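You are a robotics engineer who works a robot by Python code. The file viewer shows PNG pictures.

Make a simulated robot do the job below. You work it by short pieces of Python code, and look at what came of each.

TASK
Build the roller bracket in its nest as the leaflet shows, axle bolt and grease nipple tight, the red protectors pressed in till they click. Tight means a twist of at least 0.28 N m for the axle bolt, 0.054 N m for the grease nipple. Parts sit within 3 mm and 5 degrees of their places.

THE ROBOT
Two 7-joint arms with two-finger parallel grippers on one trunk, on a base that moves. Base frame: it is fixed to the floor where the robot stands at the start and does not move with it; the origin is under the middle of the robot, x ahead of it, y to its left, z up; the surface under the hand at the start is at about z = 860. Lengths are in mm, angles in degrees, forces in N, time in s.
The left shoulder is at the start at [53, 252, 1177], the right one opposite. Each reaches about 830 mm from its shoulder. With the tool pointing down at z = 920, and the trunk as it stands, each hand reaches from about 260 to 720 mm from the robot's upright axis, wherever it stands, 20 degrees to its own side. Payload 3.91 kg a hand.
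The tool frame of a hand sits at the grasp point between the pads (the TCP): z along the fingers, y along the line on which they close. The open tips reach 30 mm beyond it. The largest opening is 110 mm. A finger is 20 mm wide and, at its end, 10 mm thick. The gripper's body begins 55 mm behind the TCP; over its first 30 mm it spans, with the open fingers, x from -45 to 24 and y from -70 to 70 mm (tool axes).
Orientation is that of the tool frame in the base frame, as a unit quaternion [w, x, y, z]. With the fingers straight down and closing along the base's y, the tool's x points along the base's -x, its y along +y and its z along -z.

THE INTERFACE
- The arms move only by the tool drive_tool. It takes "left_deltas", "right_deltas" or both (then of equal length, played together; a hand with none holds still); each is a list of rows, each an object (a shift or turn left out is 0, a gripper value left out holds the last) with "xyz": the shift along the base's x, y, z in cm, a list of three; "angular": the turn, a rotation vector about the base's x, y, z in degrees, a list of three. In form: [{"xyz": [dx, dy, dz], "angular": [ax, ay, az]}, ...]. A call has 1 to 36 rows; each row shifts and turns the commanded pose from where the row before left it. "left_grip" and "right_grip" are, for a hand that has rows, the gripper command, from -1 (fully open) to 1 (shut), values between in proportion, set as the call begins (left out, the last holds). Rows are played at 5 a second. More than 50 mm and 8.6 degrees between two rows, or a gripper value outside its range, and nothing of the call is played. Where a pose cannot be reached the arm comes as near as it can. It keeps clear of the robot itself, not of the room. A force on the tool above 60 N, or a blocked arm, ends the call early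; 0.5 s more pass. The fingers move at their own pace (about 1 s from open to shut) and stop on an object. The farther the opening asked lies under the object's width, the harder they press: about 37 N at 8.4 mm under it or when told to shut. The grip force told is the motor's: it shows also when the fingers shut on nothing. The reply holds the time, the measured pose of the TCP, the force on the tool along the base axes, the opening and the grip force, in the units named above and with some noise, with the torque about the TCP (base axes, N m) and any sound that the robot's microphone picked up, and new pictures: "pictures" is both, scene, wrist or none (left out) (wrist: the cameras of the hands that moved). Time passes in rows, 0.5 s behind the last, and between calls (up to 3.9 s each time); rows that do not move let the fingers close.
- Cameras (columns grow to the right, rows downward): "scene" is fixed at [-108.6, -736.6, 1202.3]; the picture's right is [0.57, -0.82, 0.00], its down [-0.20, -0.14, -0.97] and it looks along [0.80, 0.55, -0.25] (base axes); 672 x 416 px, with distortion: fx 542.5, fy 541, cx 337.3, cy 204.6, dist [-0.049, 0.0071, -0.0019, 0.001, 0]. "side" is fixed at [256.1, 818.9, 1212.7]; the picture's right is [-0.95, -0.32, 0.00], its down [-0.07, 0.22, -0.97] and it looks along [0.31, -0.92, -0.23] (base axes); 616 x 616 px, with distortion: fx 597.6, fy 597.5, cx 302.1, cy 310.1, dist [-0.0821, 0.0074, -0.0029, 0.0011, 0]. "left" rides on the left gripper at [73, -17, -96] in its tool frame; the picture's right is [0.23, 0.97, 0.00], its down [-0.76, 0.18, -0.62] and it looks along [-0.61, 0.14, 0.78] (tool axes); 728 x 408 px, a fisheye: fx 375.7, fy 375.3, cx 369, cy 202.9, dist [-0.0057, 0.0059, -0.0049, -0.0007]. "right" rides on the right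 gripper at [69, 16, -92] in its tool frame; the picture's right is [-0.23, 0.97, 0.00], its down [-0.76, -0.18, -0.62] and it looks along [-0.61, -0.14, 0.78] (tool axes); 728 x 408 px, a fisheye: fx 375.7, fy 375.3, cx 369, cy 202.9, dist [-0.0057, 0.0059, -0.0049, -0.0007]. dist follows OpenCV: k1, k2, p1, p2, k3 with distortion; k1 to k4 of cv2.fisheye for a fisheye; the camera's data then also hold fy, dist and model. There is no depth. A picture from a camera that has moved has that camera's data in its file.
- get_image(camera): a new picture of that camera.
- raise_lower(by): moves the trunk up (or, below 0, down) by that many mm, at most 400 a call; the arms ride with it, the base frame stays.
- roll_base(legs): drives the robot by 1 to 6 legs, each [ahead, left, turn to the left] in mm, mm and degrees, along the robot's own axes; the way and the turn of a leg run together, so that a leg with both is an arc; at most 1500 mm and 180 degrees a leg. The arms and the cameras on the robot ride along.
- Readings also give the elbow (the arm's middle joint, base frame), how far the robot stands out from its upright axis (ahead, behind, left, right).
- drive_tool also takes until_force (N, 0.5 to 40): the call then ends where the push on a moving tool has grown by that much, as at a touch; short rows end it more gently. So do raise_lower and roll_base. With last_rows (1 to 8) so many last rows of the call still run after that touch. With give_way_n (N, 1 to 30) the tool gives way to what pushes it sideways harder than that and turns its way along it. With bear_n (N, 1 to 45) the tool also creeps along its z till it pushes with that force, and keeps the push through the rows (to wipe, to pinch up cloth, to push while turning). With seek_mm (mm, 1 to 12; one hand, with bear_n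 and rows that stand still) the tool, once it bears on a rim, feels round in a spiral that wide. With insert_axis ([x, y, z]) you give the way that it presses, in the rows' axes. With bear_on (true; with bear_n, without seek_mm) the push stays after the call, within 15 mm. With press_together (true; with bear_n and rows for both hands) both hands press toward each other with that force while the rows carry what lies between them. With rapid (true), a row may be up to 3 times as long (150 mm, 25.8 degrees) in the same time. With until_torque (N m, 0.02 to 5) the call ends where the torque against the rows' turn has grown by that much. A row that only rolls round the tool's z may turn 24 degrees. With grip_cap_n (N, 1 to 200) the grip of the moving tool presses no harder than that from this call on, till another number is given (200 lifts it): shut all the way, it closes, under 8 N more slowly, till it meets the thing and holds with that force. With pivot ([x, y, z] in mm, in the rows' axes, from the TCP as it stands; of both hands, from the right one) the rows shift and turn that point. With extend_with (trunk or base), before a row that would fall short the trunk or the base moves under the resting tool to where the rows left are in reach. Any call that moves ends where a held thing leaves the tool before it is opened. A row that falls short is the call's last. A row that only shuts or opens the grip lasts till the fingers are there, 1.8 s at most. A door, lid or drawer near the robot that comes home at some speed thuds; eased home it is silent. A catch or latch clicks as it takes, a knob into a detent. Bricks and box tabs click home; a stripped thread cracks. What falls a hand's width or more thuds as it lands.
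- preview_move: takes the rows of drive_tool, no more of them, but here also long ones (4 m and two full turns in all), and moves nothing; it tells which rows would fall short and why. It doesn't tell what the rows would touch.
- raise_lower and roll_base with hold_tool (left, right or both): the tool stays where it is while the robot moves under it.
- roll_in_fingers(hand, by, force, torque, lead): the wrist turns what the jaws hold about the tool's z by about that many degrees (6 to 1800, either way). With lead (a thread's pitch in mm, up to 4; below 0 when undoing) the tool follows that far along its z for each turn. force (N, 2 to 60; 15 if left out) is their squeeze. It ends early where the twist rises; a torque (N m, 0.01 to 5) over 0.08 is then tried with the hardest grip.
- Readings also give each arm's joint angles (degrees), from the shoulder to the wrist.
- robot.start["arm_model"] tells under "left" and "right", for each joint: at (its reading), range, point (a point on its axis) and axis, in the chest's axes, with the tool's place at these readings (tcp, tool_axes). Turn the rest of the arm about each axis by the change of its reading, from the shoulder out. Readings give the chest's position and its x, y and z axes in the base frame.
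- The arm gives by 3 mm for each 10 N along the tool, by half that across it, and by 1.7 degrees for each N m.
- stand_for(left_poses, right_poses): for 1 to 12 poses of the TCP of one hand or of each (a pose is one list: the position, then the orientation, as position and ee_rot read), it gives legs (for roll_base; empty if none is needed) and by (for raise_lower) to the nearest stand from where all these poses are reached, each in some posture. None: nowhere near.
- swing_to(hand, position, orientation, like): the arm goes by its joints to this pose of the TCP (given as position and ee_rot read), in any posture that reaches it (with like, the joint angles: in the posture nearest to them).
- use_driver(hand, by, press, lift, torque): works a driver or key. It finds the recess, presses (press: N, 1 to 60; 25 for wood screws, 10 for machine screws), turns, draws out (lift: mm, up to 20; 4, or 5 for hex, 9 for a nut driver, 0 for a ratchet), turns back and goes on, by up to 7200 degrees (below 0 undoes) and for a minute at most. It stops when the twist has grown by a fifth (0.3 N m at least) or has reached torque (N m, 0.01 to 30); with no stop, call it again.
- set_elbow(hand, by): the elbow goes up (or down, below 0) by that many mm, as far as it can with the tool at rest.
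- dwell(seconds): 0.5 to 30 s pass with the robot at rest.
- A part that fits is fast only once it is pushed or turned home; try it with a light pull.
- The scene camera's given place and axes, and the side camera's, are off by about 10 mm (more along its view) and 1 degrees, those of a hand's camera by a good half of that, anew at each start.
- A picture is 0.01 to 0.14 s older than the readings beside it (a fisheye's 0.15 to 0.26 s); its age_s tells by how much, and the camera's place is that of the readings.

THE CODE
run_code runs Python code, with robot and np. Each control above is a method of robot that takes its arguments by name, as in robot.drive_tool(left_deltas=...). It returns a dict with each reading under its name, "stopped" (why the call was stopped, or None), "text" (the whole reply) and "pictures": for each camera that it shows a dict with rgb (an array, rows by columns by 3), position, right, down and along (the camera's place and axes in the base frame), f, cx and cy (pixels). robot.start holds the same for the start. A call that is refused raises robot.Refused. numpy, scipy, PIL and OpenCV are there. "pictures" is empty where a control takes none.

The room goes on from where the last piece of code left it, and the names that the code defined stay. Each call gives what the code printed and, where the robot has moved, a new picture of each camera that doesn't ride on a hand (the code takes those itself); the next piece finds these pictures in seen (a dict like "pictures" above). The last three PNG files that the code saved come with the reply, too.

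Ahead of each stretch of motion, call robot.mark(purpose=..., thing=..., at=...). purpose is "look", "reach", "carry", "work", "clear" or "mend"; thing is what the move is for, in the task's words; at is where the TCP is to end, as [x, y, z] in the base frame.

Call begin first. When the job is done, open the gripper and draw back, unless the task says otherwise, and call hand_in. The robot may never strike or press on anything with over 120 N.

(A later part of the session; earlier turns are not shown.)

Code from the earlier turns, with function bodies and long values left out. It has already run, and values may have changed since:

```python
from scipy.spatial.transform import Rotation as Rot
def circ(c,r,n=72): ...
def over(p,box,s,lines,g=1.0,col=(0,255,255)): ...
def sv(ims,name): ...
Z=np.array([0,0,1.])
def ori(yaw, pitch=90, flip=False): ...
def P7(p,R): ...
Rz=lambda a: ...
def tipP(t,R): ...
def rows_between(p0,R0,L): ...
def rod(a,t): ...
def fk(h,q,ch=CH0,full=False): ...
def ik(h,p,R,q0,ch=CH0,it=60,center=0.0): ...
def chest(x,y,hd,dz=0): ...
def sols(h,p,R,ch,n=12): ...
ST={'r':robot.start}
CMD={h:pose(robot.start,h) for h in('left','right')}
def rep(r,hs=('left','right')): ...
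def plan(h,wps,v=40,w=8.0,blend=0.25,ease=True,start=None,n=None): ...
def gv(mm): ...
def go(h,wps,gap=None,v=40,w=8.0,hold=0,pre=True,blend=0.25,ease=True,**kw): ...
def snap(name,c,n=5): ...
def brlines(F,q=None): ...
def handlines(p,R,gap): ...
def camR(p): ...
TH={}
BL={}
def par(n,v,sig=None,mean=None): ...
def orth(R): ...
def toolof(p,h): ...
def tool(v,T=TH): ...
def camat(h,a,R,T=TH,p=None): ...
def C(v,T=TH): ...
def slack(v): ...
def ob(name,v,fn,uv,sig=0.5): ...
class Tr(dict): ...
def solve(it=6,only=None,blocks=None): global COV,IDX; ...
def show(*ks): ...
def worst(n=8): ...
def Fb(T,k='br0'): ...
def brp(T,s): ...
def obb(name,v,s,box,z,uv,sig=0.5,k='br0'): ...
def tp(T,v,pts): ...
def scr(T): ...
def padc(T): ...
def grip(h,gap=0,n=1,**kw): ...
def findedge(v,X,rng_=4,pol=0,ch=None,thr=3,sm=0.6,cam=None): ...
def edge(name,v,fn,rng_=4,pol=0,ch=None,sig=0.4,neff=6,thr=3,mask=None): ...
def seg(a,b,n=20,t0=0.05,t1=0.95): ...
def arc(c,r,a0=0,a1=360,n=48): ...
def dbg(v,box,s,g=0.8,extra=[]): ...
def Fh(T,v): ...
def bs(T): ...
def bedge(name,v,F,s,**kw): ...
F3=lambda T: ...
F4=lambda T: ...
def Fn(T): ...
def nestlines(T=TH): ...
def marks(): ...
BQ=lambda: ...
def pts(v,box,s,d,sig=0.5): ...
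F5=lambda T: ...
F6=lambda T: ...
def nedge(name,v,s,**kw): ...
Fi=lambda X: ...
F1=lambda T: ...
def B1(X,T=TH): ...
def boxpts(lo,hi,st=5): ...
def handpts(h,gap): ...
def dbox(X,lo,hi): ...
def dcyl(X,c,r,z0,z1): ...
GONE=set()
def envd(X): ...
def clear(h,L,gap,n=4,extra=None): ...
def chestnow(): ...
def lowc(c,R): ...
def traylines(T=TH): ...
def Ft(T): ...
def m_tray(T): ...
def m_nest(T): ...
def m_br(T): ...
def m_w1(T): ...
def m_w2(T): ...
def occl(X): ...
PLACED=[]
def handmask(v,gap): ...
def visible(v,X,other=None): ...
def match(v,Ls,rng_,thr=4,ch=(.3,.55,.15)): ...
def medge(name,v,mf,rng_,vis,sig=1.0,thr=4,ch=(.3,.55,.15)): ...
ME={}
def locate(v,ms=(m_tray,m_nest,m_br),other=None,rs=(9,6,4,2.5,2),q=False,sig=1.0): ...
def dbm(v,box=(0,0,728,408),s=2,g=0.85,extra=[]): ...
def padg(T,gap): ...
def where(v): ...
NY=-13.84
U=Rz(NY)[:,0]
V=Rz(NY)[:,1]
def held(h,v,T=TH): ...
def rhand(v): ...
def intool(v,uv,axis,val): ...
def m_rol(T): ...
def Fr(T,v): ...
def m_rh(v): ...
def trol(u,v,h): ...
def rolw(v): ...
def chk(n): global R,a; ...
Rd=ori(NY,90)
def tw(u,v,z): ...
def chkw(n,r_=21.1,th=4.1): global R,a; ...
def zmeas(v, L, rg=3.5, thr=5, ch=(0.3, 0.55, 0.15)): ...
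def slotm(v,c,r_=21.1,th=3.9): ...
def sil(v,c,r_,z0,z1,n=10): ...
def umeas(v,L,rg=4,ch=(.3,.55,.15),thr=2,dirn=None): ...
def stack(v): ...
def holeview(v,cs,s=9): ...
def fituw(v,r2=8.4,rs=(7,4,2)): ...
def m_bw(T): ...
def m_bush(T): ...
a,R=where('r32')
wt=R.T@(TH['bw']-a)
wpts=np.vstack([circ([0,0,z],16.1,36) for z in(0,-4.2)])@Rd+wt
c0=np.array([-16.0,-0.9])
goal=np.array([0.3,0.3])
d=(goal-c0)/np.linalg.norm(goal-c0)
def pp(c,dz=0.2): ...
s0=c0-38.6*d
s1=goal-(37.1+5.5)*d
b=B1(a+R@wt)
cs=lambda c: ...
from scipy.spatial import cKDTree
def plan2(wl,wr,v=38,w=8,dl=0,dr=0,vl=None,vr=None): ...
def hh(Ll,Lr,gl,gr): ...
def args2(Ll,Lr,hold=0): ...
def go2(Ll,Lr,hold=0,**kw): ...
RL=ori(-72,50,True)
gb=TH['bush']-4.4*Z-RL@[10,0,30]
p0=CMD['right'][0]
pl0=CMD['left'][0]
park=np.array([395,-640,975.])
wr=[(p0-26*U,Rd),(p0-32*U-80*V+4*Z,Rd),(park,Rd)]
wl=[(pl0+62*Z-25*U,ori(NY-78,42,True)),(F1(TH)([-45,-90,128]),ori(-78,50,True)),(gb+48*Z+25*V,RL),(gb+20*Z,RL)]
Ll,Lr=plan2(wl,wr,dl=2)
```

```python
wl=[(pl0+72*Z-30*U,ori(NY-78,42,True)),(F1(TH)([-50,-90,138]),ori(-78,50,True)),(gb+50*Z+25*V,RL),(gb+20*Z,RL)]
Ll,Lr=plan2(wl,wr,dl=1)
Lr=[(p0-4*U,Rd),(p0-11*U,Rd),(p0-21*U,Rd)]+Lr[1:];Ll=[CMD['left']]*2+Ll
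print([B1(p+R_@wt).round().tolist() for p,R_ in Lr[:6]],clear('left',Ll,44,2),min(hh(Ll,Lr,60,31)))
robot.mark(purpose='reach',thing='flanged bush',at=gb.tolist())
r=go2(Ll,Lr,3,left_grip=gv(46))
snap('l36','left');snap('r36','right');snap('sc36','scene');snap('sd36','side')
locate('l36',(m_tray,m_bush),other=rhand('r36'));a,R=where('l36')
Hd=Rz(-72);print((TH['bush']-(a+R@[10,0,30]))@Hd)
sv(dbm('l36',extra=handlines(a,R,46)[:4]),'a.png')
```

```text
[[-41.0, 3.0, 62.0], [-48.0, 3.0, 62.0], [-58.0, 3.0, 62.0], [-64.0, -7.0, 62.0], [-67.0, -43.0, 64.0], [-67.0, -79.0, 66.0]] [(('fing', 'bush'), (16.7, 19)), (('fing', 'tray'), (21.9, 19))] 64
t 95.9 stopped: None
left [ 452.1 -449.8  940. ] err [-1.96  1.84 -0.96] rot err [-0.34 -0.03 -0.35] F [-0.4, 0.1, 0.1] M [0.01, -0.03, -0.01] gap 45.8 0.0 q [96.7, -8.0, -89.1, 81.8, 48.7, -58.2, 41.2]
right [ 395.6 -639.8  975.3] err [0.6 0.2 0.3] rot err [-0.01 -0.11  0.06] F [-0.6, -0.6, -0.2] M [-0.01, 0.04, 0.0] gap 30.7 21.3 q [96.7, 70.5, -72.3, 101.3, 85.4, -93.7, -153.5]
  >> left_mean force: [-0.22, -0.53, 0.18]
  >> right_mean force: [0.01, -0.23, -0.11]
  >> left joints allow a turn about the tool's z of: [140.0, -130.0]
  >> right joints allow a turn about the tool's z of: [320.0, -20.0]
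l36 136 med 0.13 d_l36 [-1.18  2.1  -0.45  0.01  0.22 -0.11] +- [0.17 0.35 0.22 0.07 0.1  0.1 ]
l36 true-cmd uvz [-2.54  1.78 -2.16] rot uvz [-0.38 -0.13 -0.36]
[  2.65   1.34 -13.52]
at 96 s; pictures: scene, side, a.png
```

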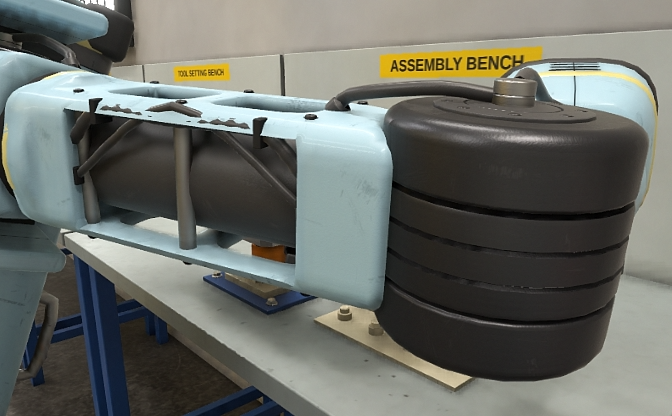

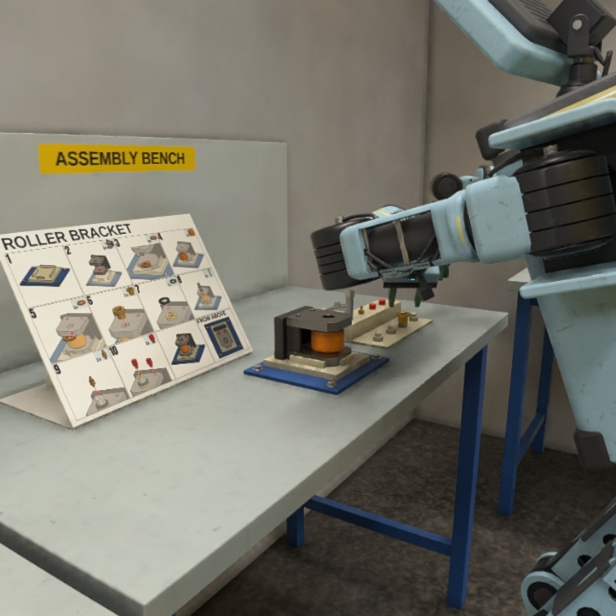

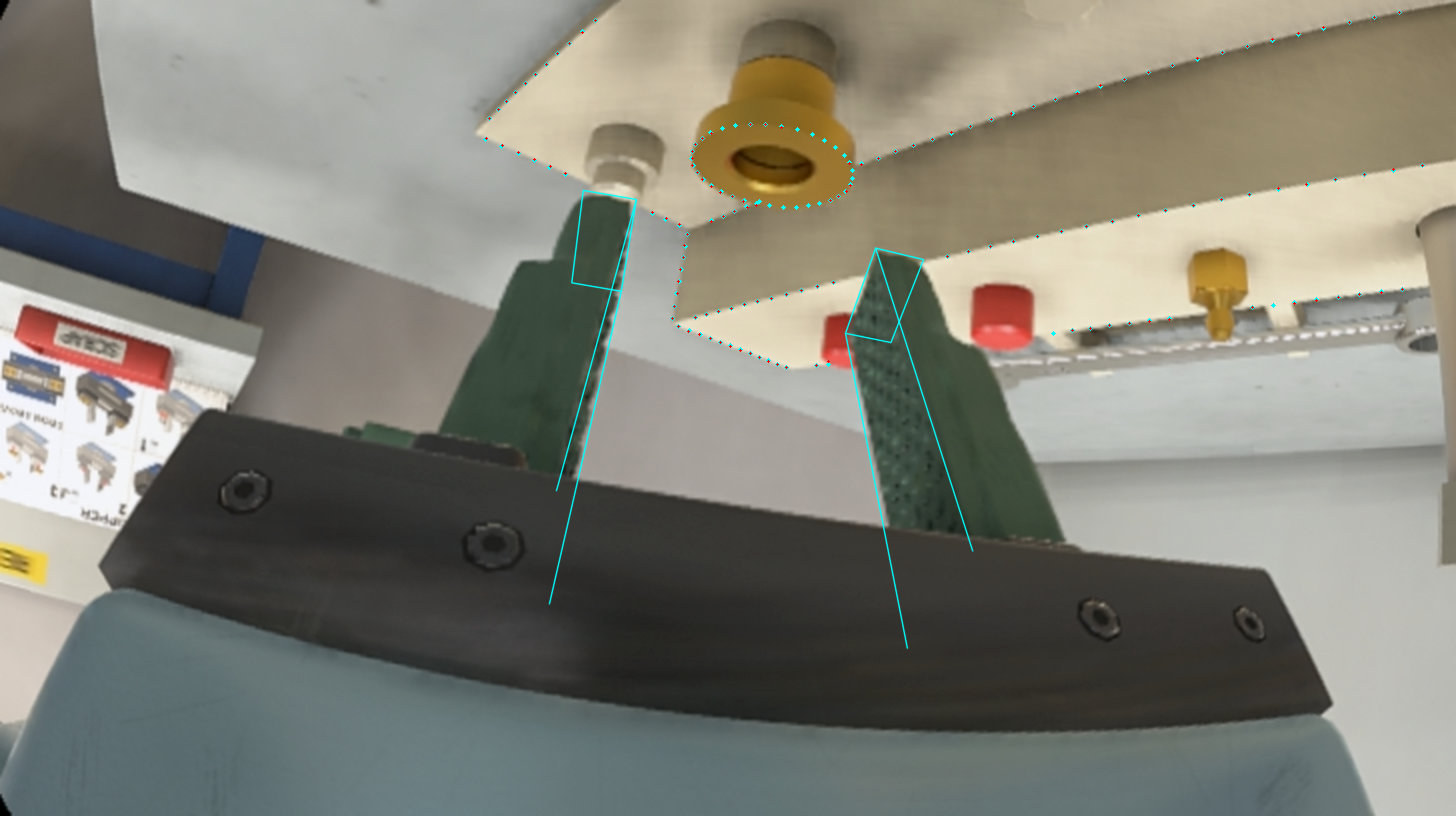

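```python
rel=(TH['bush']-(a+R@[10,0,30]))
r=go('left',[(CMD['left'][0]+rel-5.3*Z,RL)],v=12,hold=1)
r=grip('left',0,1,grip_cap_n=22)
snap('l37','left');locate('l37',(m_tray,));a,R=where('l37');print((TH['bush']-(a+R@[10,0,30]))@Hd)
bt=R.T@(TH['bush']-a);bt[1]=0;RG=R.copy();print(bt)
def bushl(v,T=TH):
    a,R=tool(v,T);return [(l@RG+bt)@R.T+a for l in(circ([0,0,0],16),circ([0,0,-5.3],16),circ([0,0,-20.5],10.7))]
sv(dbm('l37',(270,20,500,200),5,extra=bushl('l37'))[::-1,::-1],'a.png')
```

```text
t 97.2 stopped: None
left [ 455.2 -453.2  922.8] err [-0.96  0.55  0.66] rot err [-0.34 -0.03 -0.35] F [0.0, -0.1, 0.6] M [-0.02, -0.01, 0.01] gap 45.8 0.0 q [94.9, -8.3, -90.0, 79.7, 47.5, -56.4, 40.4]
  >> left joints allow a turn about the tool's z of: [120.0, -130.0]
t 98.4 stopped: None
left [ 455.3 -453.3  922.7] err [-0.86  0.45  0.56] rot err [-0.34 -0.03 -0.35] F [0.2, -1.0, 0.0] M [-0.02, 0.0, -0.03] gap 31.2 21.3 q [94.9, -8.3, -90.0, 79.6, 47.5, -56.3, 40.4]
  >> left_mean force: [-0.06, 0.27, -0.3]
  >> right_mean force: [0.06, 0.16, -0.26]
  >> left joints allow a turn about the tool's z of: [120.0, -130.0]
l37 102 med 0.19 d_l37 [-0.42  0.45 -0.16  0.02  0.28 -0.04] +- [0.24 0.75 0.21 0.1  0.13 0.16]
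l37 true-cmd uvz [-1.37  1.75 -1.43] rot uvz [-0.39  0.07 -0.27]
[-0.59 -0.91  4.58]
[ 7.49  0.   26.13]
at 98 s; pictures: scene, side, a.png
```

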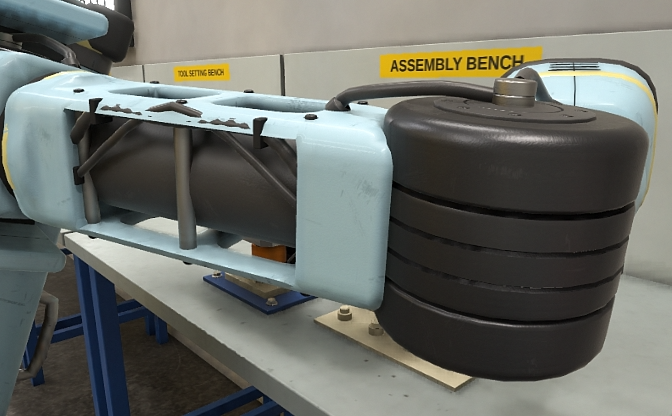

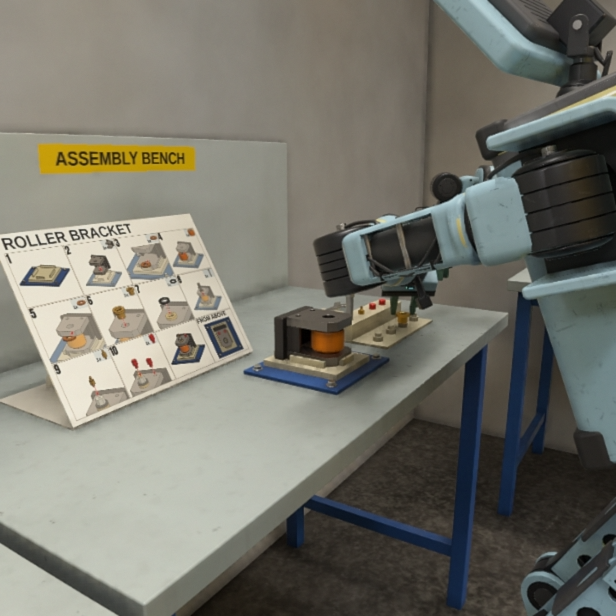

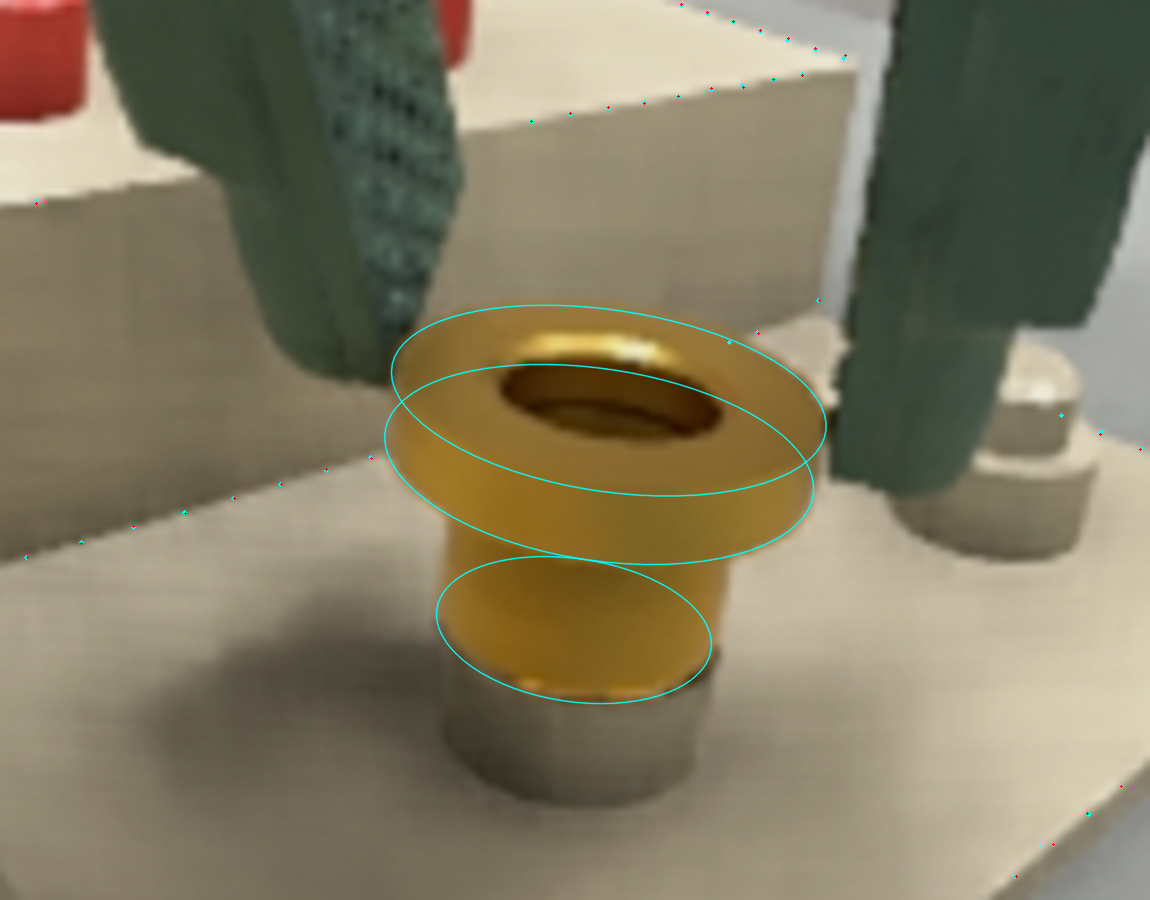

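```python
GONE.add('bush')
def tb(u,v,z,R): return F1(TH)([u,v,z])-R@bt
bpts=np.vstack([circ([0,0,z],r,16) for z,r in((0,16),(-5.3,16),(-12,10.8),(-20.5,10.8))])@RG+bt
p0=CMD['left'][0]
for yaw in(-72,-85,-99):
    R2=ori(yaw,50,True)
    w=[(p0+Z*45,RL),(p0+Z*105+V*60,RL),(tb(0,-40,83.7+50,R2),R2),(tb(0,0,83.7+15.2+6,R2),R2)]
    rows,L=plan('left',w)
    print(yaw,len(rows),clear('left',L[2:],31,5,bpts))
    print(robot.preview_move(left_deltas=rows)['text'][:300])
print(w[-1][0])
a=snap('tmpL','left',1);b=snap('tmpR','right',1)
sv([a['rgb'],b['rgb']],'a.png')
sv([robot.get_image('scene')['pictures']['scene']['rgb'],robot.get_image('side')['pictures']['side']['rgb']],'b.png')
```

```text
-72 13 [(('held', 'upper'), (6.5, 10)), (('fing', 'upper'), (22.5, 10)), (('held', 'back'), (26.4, 10)), (('fing', 'back'), (27.2, 10)), (('fing', 'bolt'), (50.5, 3))]
every row is in reach
-85 13 [(('held', 'upper'), (6.5, 10)), (('fing', 'upper'), (22.5, 10)), (('fing', 'back'), (26.1, 10)), (('held', 'back'), (26.2, 10)), (('fing', 'bolt'), (50.0, 3))]
every row is in reach
-99 13 [(('held', 'upper'), (6.5, 10)), (('fing', 'upper'), (22.5, 10)), (('fing', 'back'), (25.6, 10)), (('held', 'back'), (26.3, 10)), (('fing', 'bolt'), (49.5, 3))]
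every row is in reach
[ 540.71 -141.96 1009.04]
Traceback (most recent call last):
  File "code72", line 14, in <module>
    sv([robot.get_image('scene')['pictures']['scene']['rgb'],robot.get_image('side')['pictures']['side']['rgb']],'b.png')
        ~~~~~~~~~~~~~~~^^^^^^^^^
TypeError: Robot.__getattr__.<locals>.call() takes 0 positional arguments but 1 was given
at 98 s; pictures: scene, side, a.png
```

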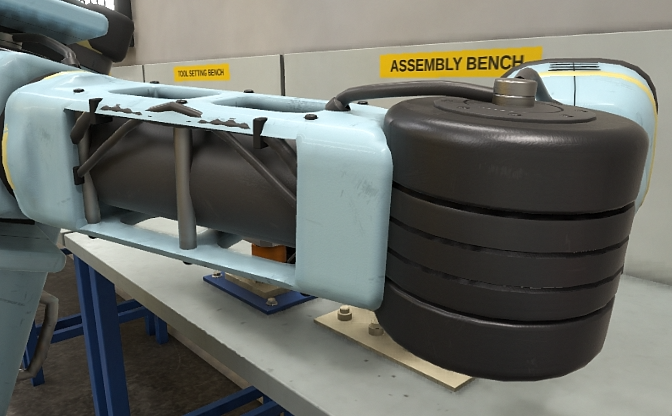

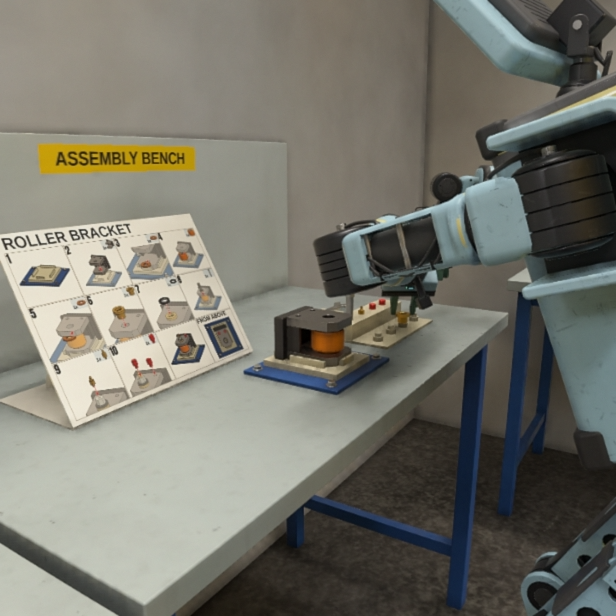

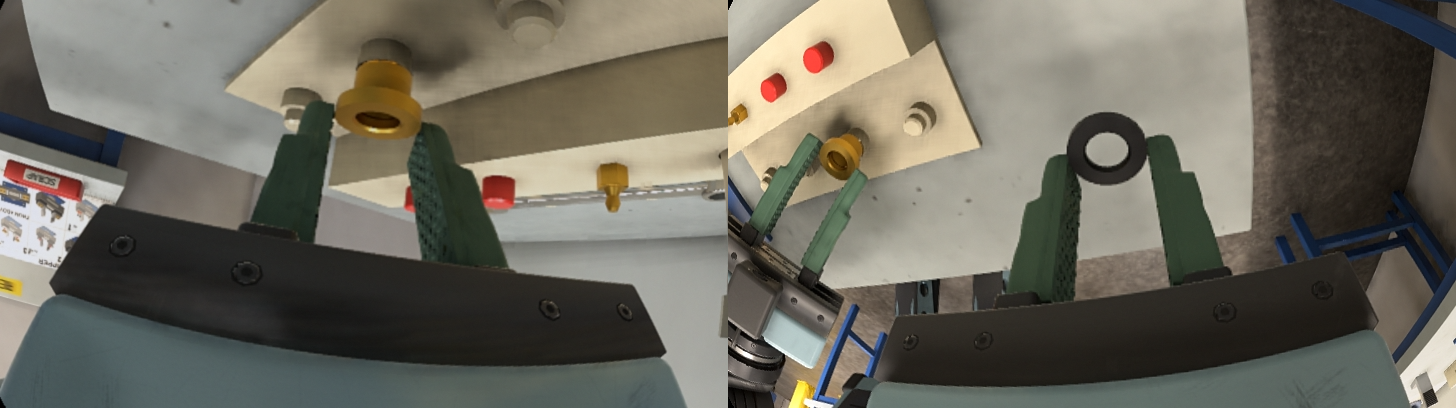

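```python
w=[(p0+Z*45,RL),(p0+Z*105+V*60,RL),(tb(0,-40,83.7+50,RL),RL),(tb(0,0,83.7+15.2+7,RL),RL)]
robot.mark(purpose='carry',thing='flanged bush',at=list(map(float,tb(0,0,83.7,RL))))
r=go('left',w,hold=3)
snap('l38','left');locate('l38',other=rhand('l38')+[np.vstack(bushl('l38'))]);a,R=where('l38')
print('bush top',B1(a+R@bt),'bottom',B1(a+R@(bt+np.array([0,0,-20.5])@RG)))
sv(dbm('l38',extra=bushl('l38')+[F1(TH)(circ([0,0,78.4],11.3))]),'a.png')
sv([over(C('l38'),(310,10,460,160),5,[]),over(C('l38'),(310,10,460,160),5,bushl('l38')+[F1(TH)(circ([0,0,78.4],11.3))])],'b.png')
```

```text
t 101.7 stopped: None
left [ 536.4 -142.3 1010. ] err [ 0.84  0.07 -0.04] rot err [-0.34 -0.03 -0.35] F [0.2, 0.9, -0.4] M [0.07, 0.02, 0.01] gap 31.2 20.9 q [99.5, 48.2, -79.0, 126.9, 67.1, -58.9, 25.9]
  >> left_mean force: [-0.1, -0.03, -0.98]
  >> right_mean force: [-0.09, -0.04, -0.37]
  >> left joints allow a turn about the tool's z of: [250.0, -180.0]
numpy/_core/fromnumeric.py:3860: RuntimeWarning: Mean of empty slice.
  return _methods._mean(a, axis=axis, dtype=dtype,
numpy/_core/_methods.py:144: RuntimeWarning: invalid value encountered in scalar divide
  ret = ret.dtype.type(ret / rcount)
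l38 0 med nan d_l38 [0. 0. 0. 0. 0. 0.] +- [1.5  1.5  1.5  0.45 0.45 0.45]
l38 true-cmd uvz [0.5  0.7  0.23] rot uvz [-0.26 -0.16 -0.21]
bush top [  0.53   0.57 106.19] bottom [ 0.61  0.62 85.69]
at 102 s; pictures: scene, side, a.png, b.png
```

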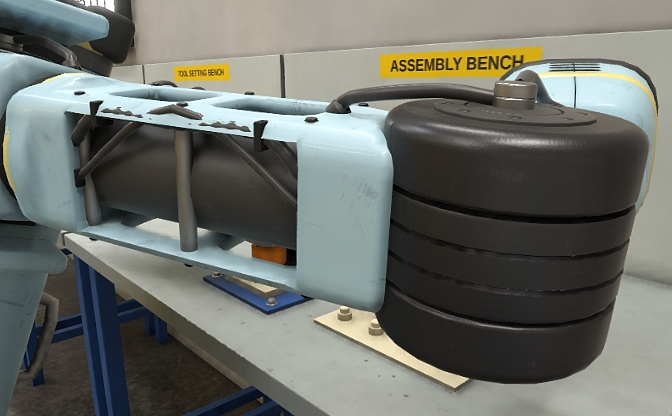

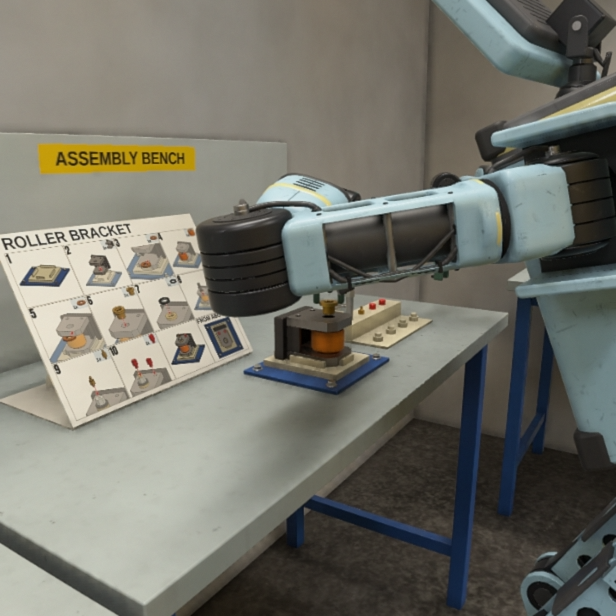

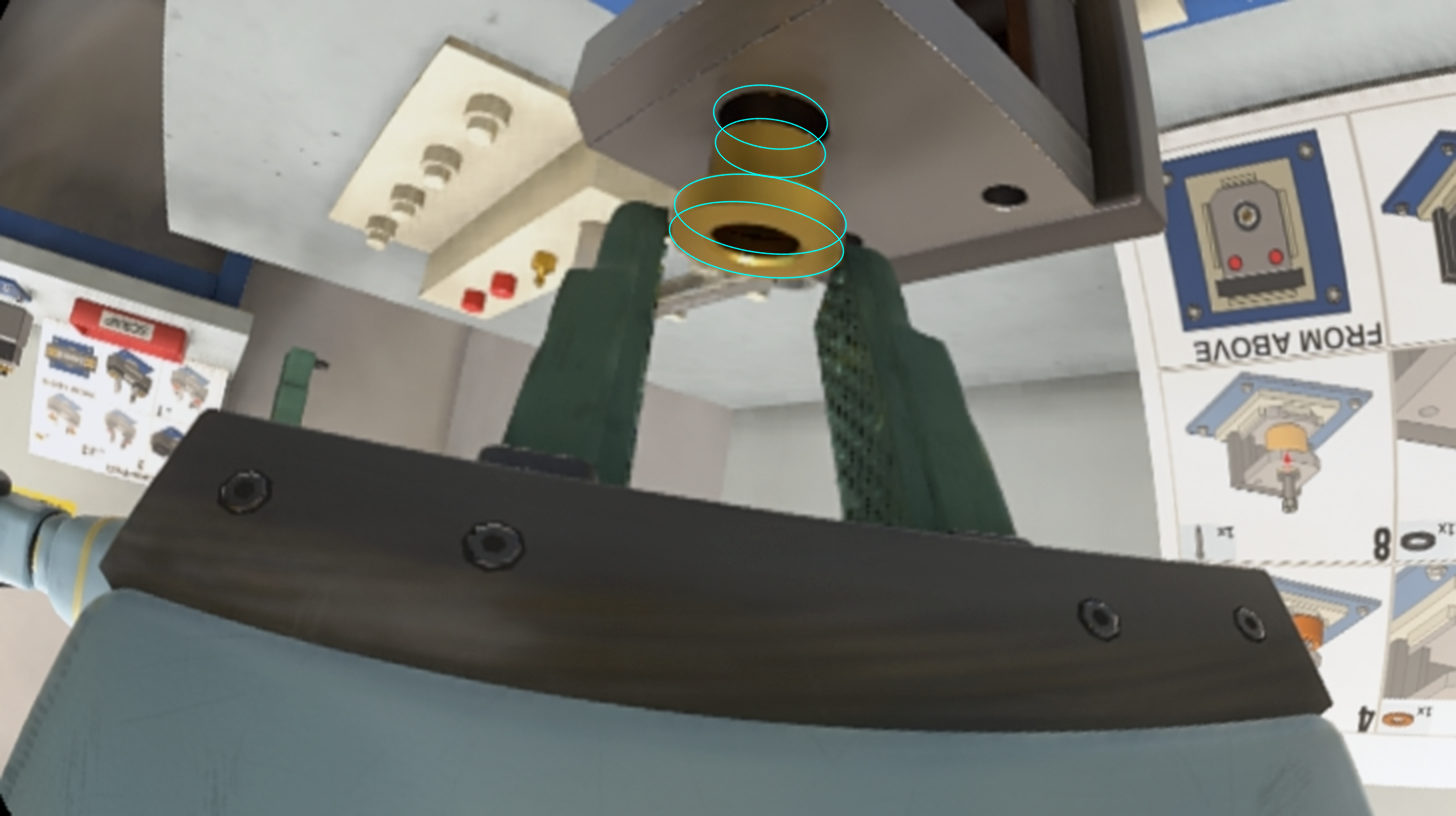

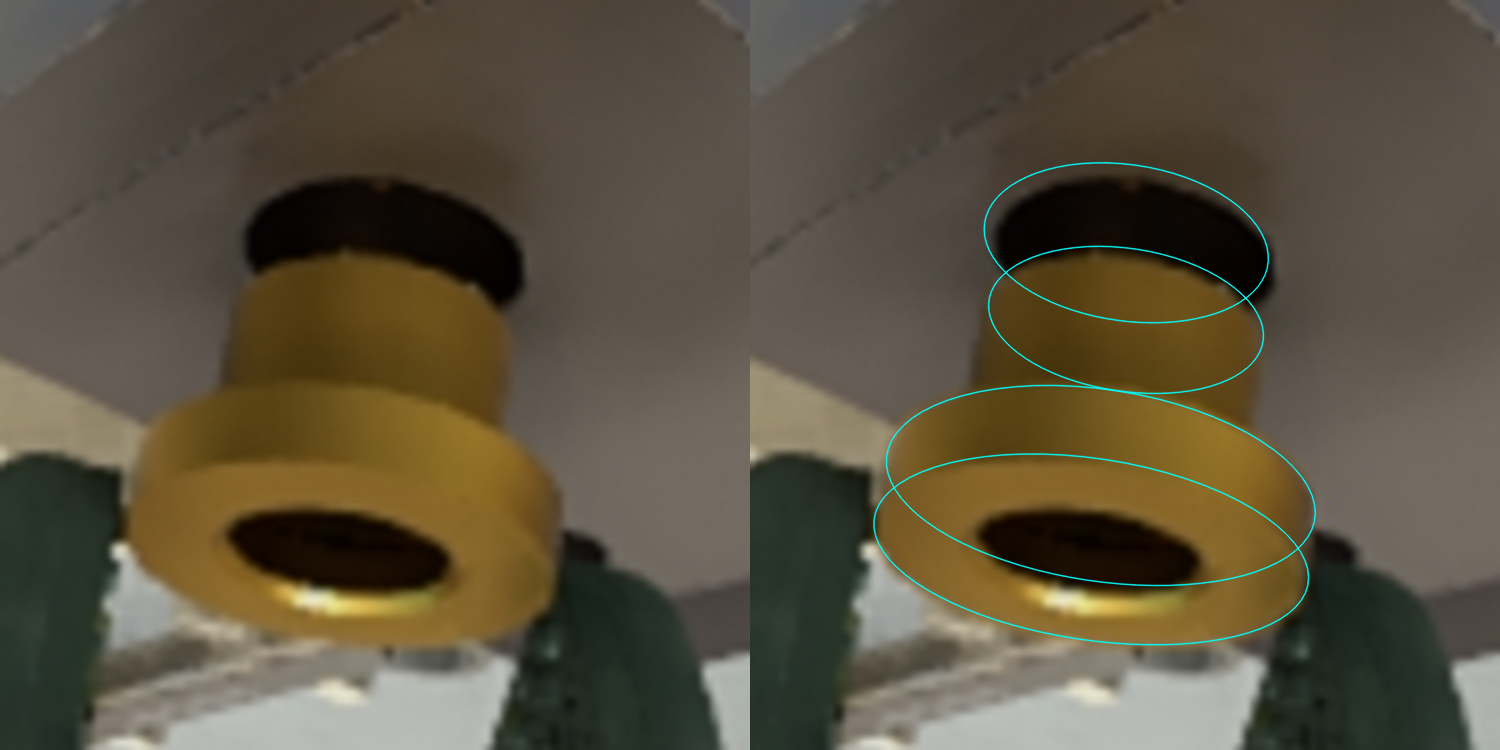

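```python
locate('l38',other=[np.vstack(bushl('l38'))]);a,R=where('l38')
print('bush top',B1(a+R@bt),'bottom',B1(a+R@(bt+np.array([0,0,-20.5])@RG)))
sv(dbm('l38',box=(130,0,620,200),s=3,extra=bushl('l38')+[F1(TH)(circ([0,0,78.4],11.3))]),'a.png')
sv([over(C('l38'),(310,10,460,160),5,[]),over(C('l38'),(310,10,460,160),5,bushl('l38')+[F1(TH)(circ([0,0,78.4],11.3))])],'b.png')
```

```text
l38 273 med 0.21 d_l38 [-1.23  0.44 -0.82 -0.27 -0.14 -0.16] +- [0.13 0.16 0.18 0.04 0.07 0.04]
l38 true-cmd uvz [-0.8   0.84 -0.59] rot uvz [-0.49 -0.36 -0.37]
bush top [ -0.7    0.59 105.43] bottom [-0.55  0.56 84.93]
at 102 s; pictures: a.png, b.png
```

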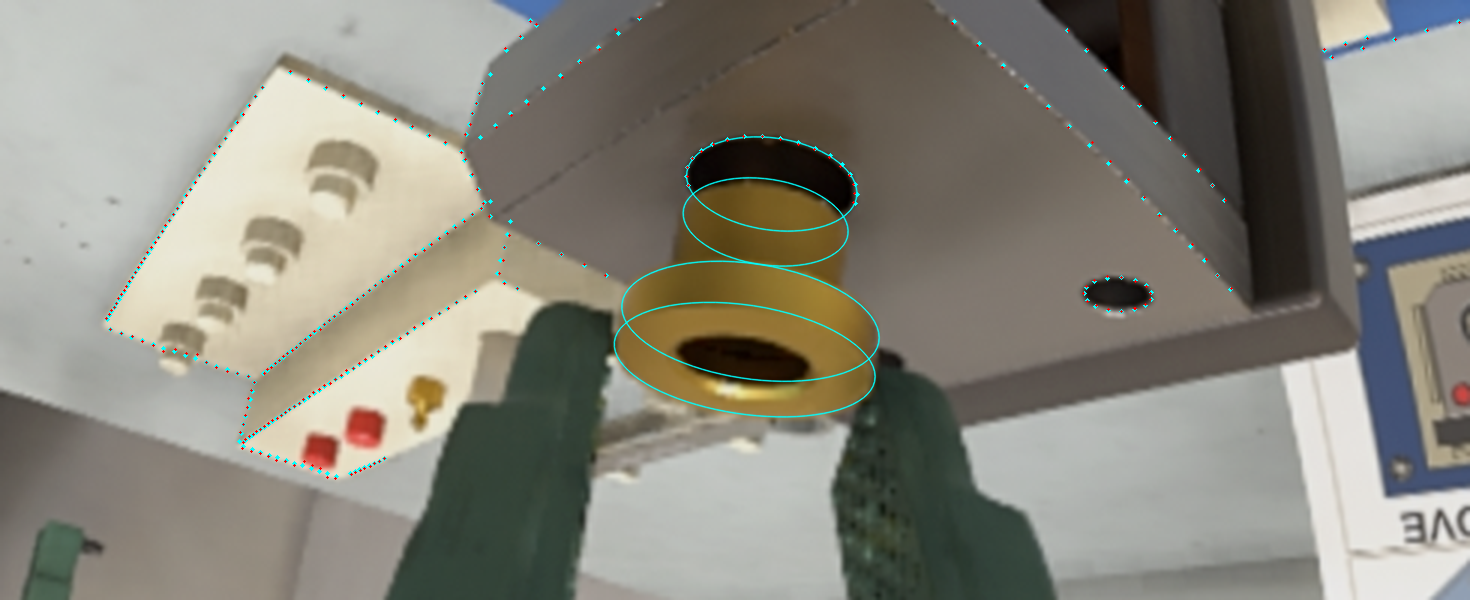

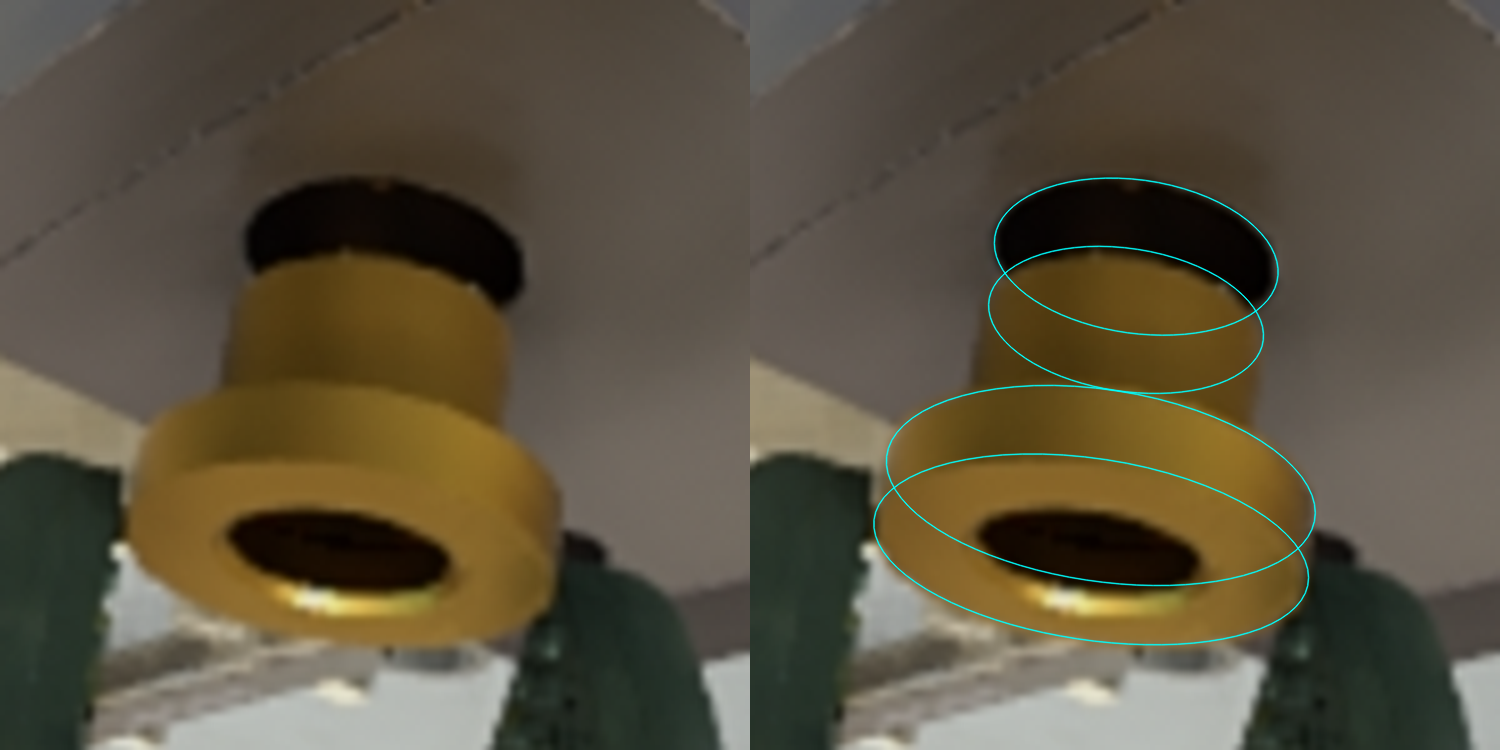

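```python
def bedges(v,T):
    a,R=tool(v,T);e=T['bh'];Rt=Rot.from_rotvec(np.radians([e[3],e[4],0])).as_matrix();o=C(v,T)['position']
    W=lambda l:((np.array(l)@Rt.T+e[:3])@RG+bt)@R.T+a
    d=o-W([0,0,0]);az=np.degrees(np.arctan2(d[1],d[0]));s=T['bs']
    L=[arc([0,0,-20.5],s[1]-s[2],az-70,az+70,24),arc([0,0,-s[3]],s[0],az-80,az+80,30),arc([0,0,0],s[0],az+115,az+245,24),arc([0,0,0],s[0],az-50,az+20,12)]
    for sg in(1,-1):
        t=np.radians(az+sg*85);L.append(seg([s[1]*np.cos(t),s[1]*np.sin(t),-19.5],[s[1]*np.cos(t),s[1]*np.sin(t),-12.5],10))
    return [W(l) for l in L]
par('bs',[16,10.9,0.2,5.2],[.3,.3,.5,.4]);ims=[]
for v in('tmpL','l38'):
    par('bh',[0]*5,[.7,.7,.7,2,2])
    for rg in(3,2,2):
        mf=lambda T,v=v:bedges(v,T);medge('B'+v,v,mf,rg,np.ones(len(np.vstack(mf(TH))),bool),0.7,2,(.6,.2,-.6));solve(3,['bh','bs'] if v=='tmpL' else['bh'],['B'+v])
    print(v,TH['bh'],TH['bs'],np.median(np.abs(BL['B'+v](TH))))
    ims.append(over(C(v),(320,30,440,150),6,mf(TH),0.8));BL.pop('B'+v);ME.pop('B'+v)
sv(ims,'a.png')
```

```text
tmpL [ 0.04 -0.21  0.21 -1.18 -0.25] [15.4  10.5  -0.14  5.9 ] 0.4214371189220193
l38 [-0.01 -0.31  0.17 -1.13 -0.99] [15.4  10.5  -0.14  5.9 ] 0.4268887182413642
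at 102 s; pictures: a.png
```

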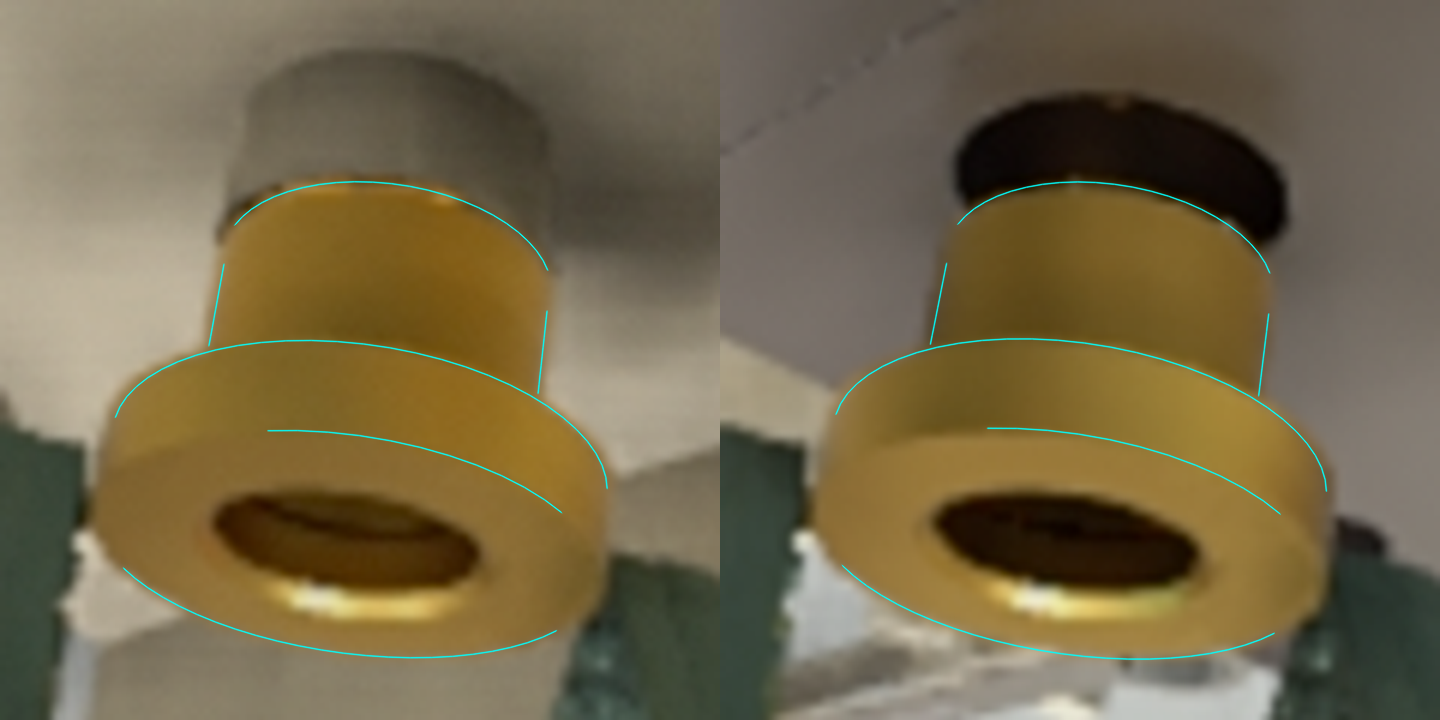

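```python
p0=CMD['left'][0];c=0.6*U-0.4*V
robot.mark(purpose='carry',thing='flanged bush',at=list(map(float,p0+c-22*Z)))
r=go('left',[(p0+c-4*Z,RL),(p0+c-22.6*Z,RL)],v=2.0,hold=3,until_force=4)
snap('l39','left');locate('l39',other=[np.vstack(bushl('l39'))]);a,R=where('l39')
print('bush top',B1(a+R@bt),'bottom',B1(a+R@(bt+np.array([0,0,-20.5])@RG)))
sv([over(C('l39'),(310,10,460,160),5,[]),over(C('l39'),(310,10,460,160),5,bushl('l39')[:2]+[F1(TH)(circ([0,0,78.4],16))])],'b.png')
```

```text
t 105.2 stopped: stopped in row 15 (left hand): the force on the tool changed by as much as was asked; the commanded pose now lies on the row's line, as far along as the tool got
left [ 535.6 -143.   990. ] err [-0.45 -0.1   2.56] rot err [-0.34 -0.03 -0.35] F [-0.3, 1.1, 0.7] M [-0.1, -0.01, 0.0] gap 31.2 21.5 q [96.8, 48.2, -80.0, 126.4, 63.9, -57.3, 25.8]
  >> left joints allow a turn about the tool's z of: [250.0, -190.0]
  >> stopped in row 15 (left hand): the force on the tool changed by as much as was asked; the commanded pose now lies on the row's line, as far along as the tool got
l39 281 med 0.2 d_l39 [-0.49  0.16 -1.27 -0.09  0.02 -0.13] +- [0.1  0.14 0.12 0.03 0.06 0.03]
l39 true-cmd uvz [-0.42  1.12 -1.81] rot uvz [-0.17 -0.17  0.01]
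bush top [-0.16  0.26 84.16] bottom [-0.03  0.23 63.66]
at 105 s; pictures: scene, side, b.png
```

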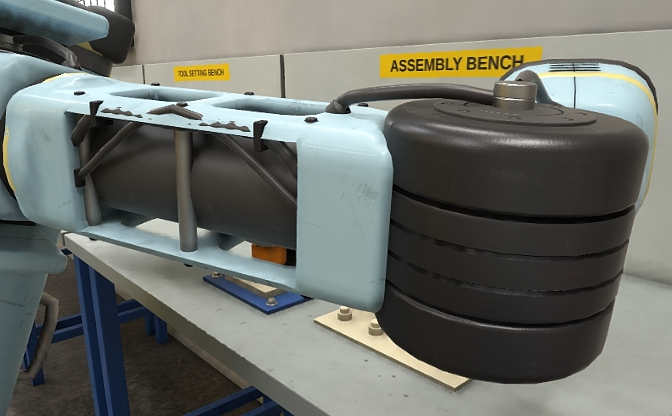

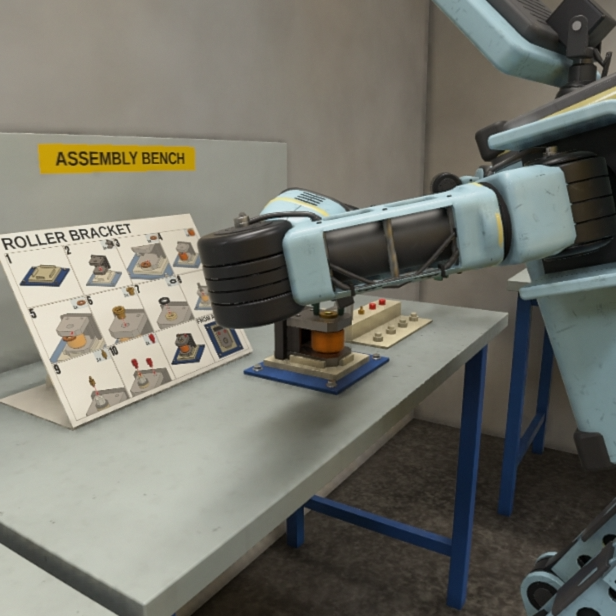

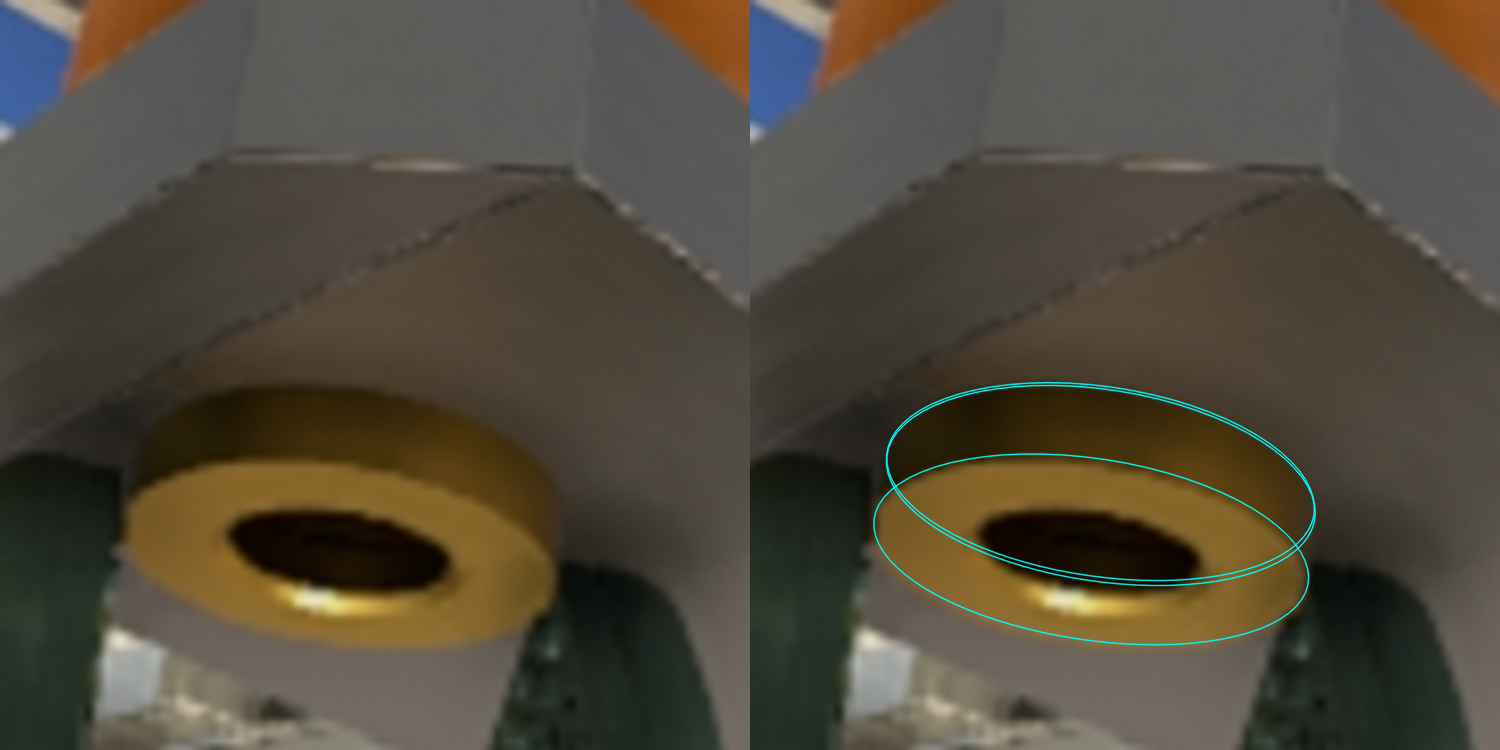

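```python
Ro2=ori(-92,42,True);po2=F1(TH)([-10,125,118]);p0=CMD['left'][0]
wl=[(p0-RL[:,2]*30,RL),(po2,Ro2)]
pw=tw(-0.6,-0.2,83.7+3.9+8)
wr=[(np.array([470,-350,1020.]),Rd),(pw+Z*18-V*20,Rd),(pw,Rd)]
Ll,Lr=plan2(wl,wr,dl=3)
print(len(Ll),hh(Ll,Lr,80,31))
print(clear('left',Ll,80,5));print(clear('right',Lr,31,5,wpts))
print(robot.preview_move(**args2(Ll,Lr))['text'])
# clearance of the parked left hand from the right hand rolling over the axle, and at the protectors
print([hh([(po2,Ro2)],[(F1(TH)([0,0,120]),ori(y,90))],80,30)[0] for y in range(0,360,30)])
print([hh([(po2,Ro2)],[(F1(TH)([48,24,112]),ori(y,90))],80,30)[0] for y in range(0,360,30)])
```

```text
16 [402, 378, 343, 313, 290, 289, 290, 280, 258, 225, 192, 160, 128, 94, 72, 62]
[(('fing', 'upper'), (3.5, 2)), (('fing', 'back'), (4.3, 2)), (('body', 'upper'), (60.7, 0)), (('fing', 'lower'), (66.3, 2)), (('fing', 'nest'), (70.6, 2))]
[(('fing', 'upper'), (11.9, 15)), (('held', 'upper'), (13.6, 15)), (('held', 'back'), (25.1, 15)), (('fing', 'back'), (38.0, 15)), (('held', 'bolt'), (55.0, 8))]
every row is in reach
[66, 66, 50, 37, 42, 70, 66, 66, 72, 86, 78, 70]
[50, 51, 58, 25, 24, 47, 50, 51, 63, 70, 56, 49]
at 105 s; pictures: scene, side
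```

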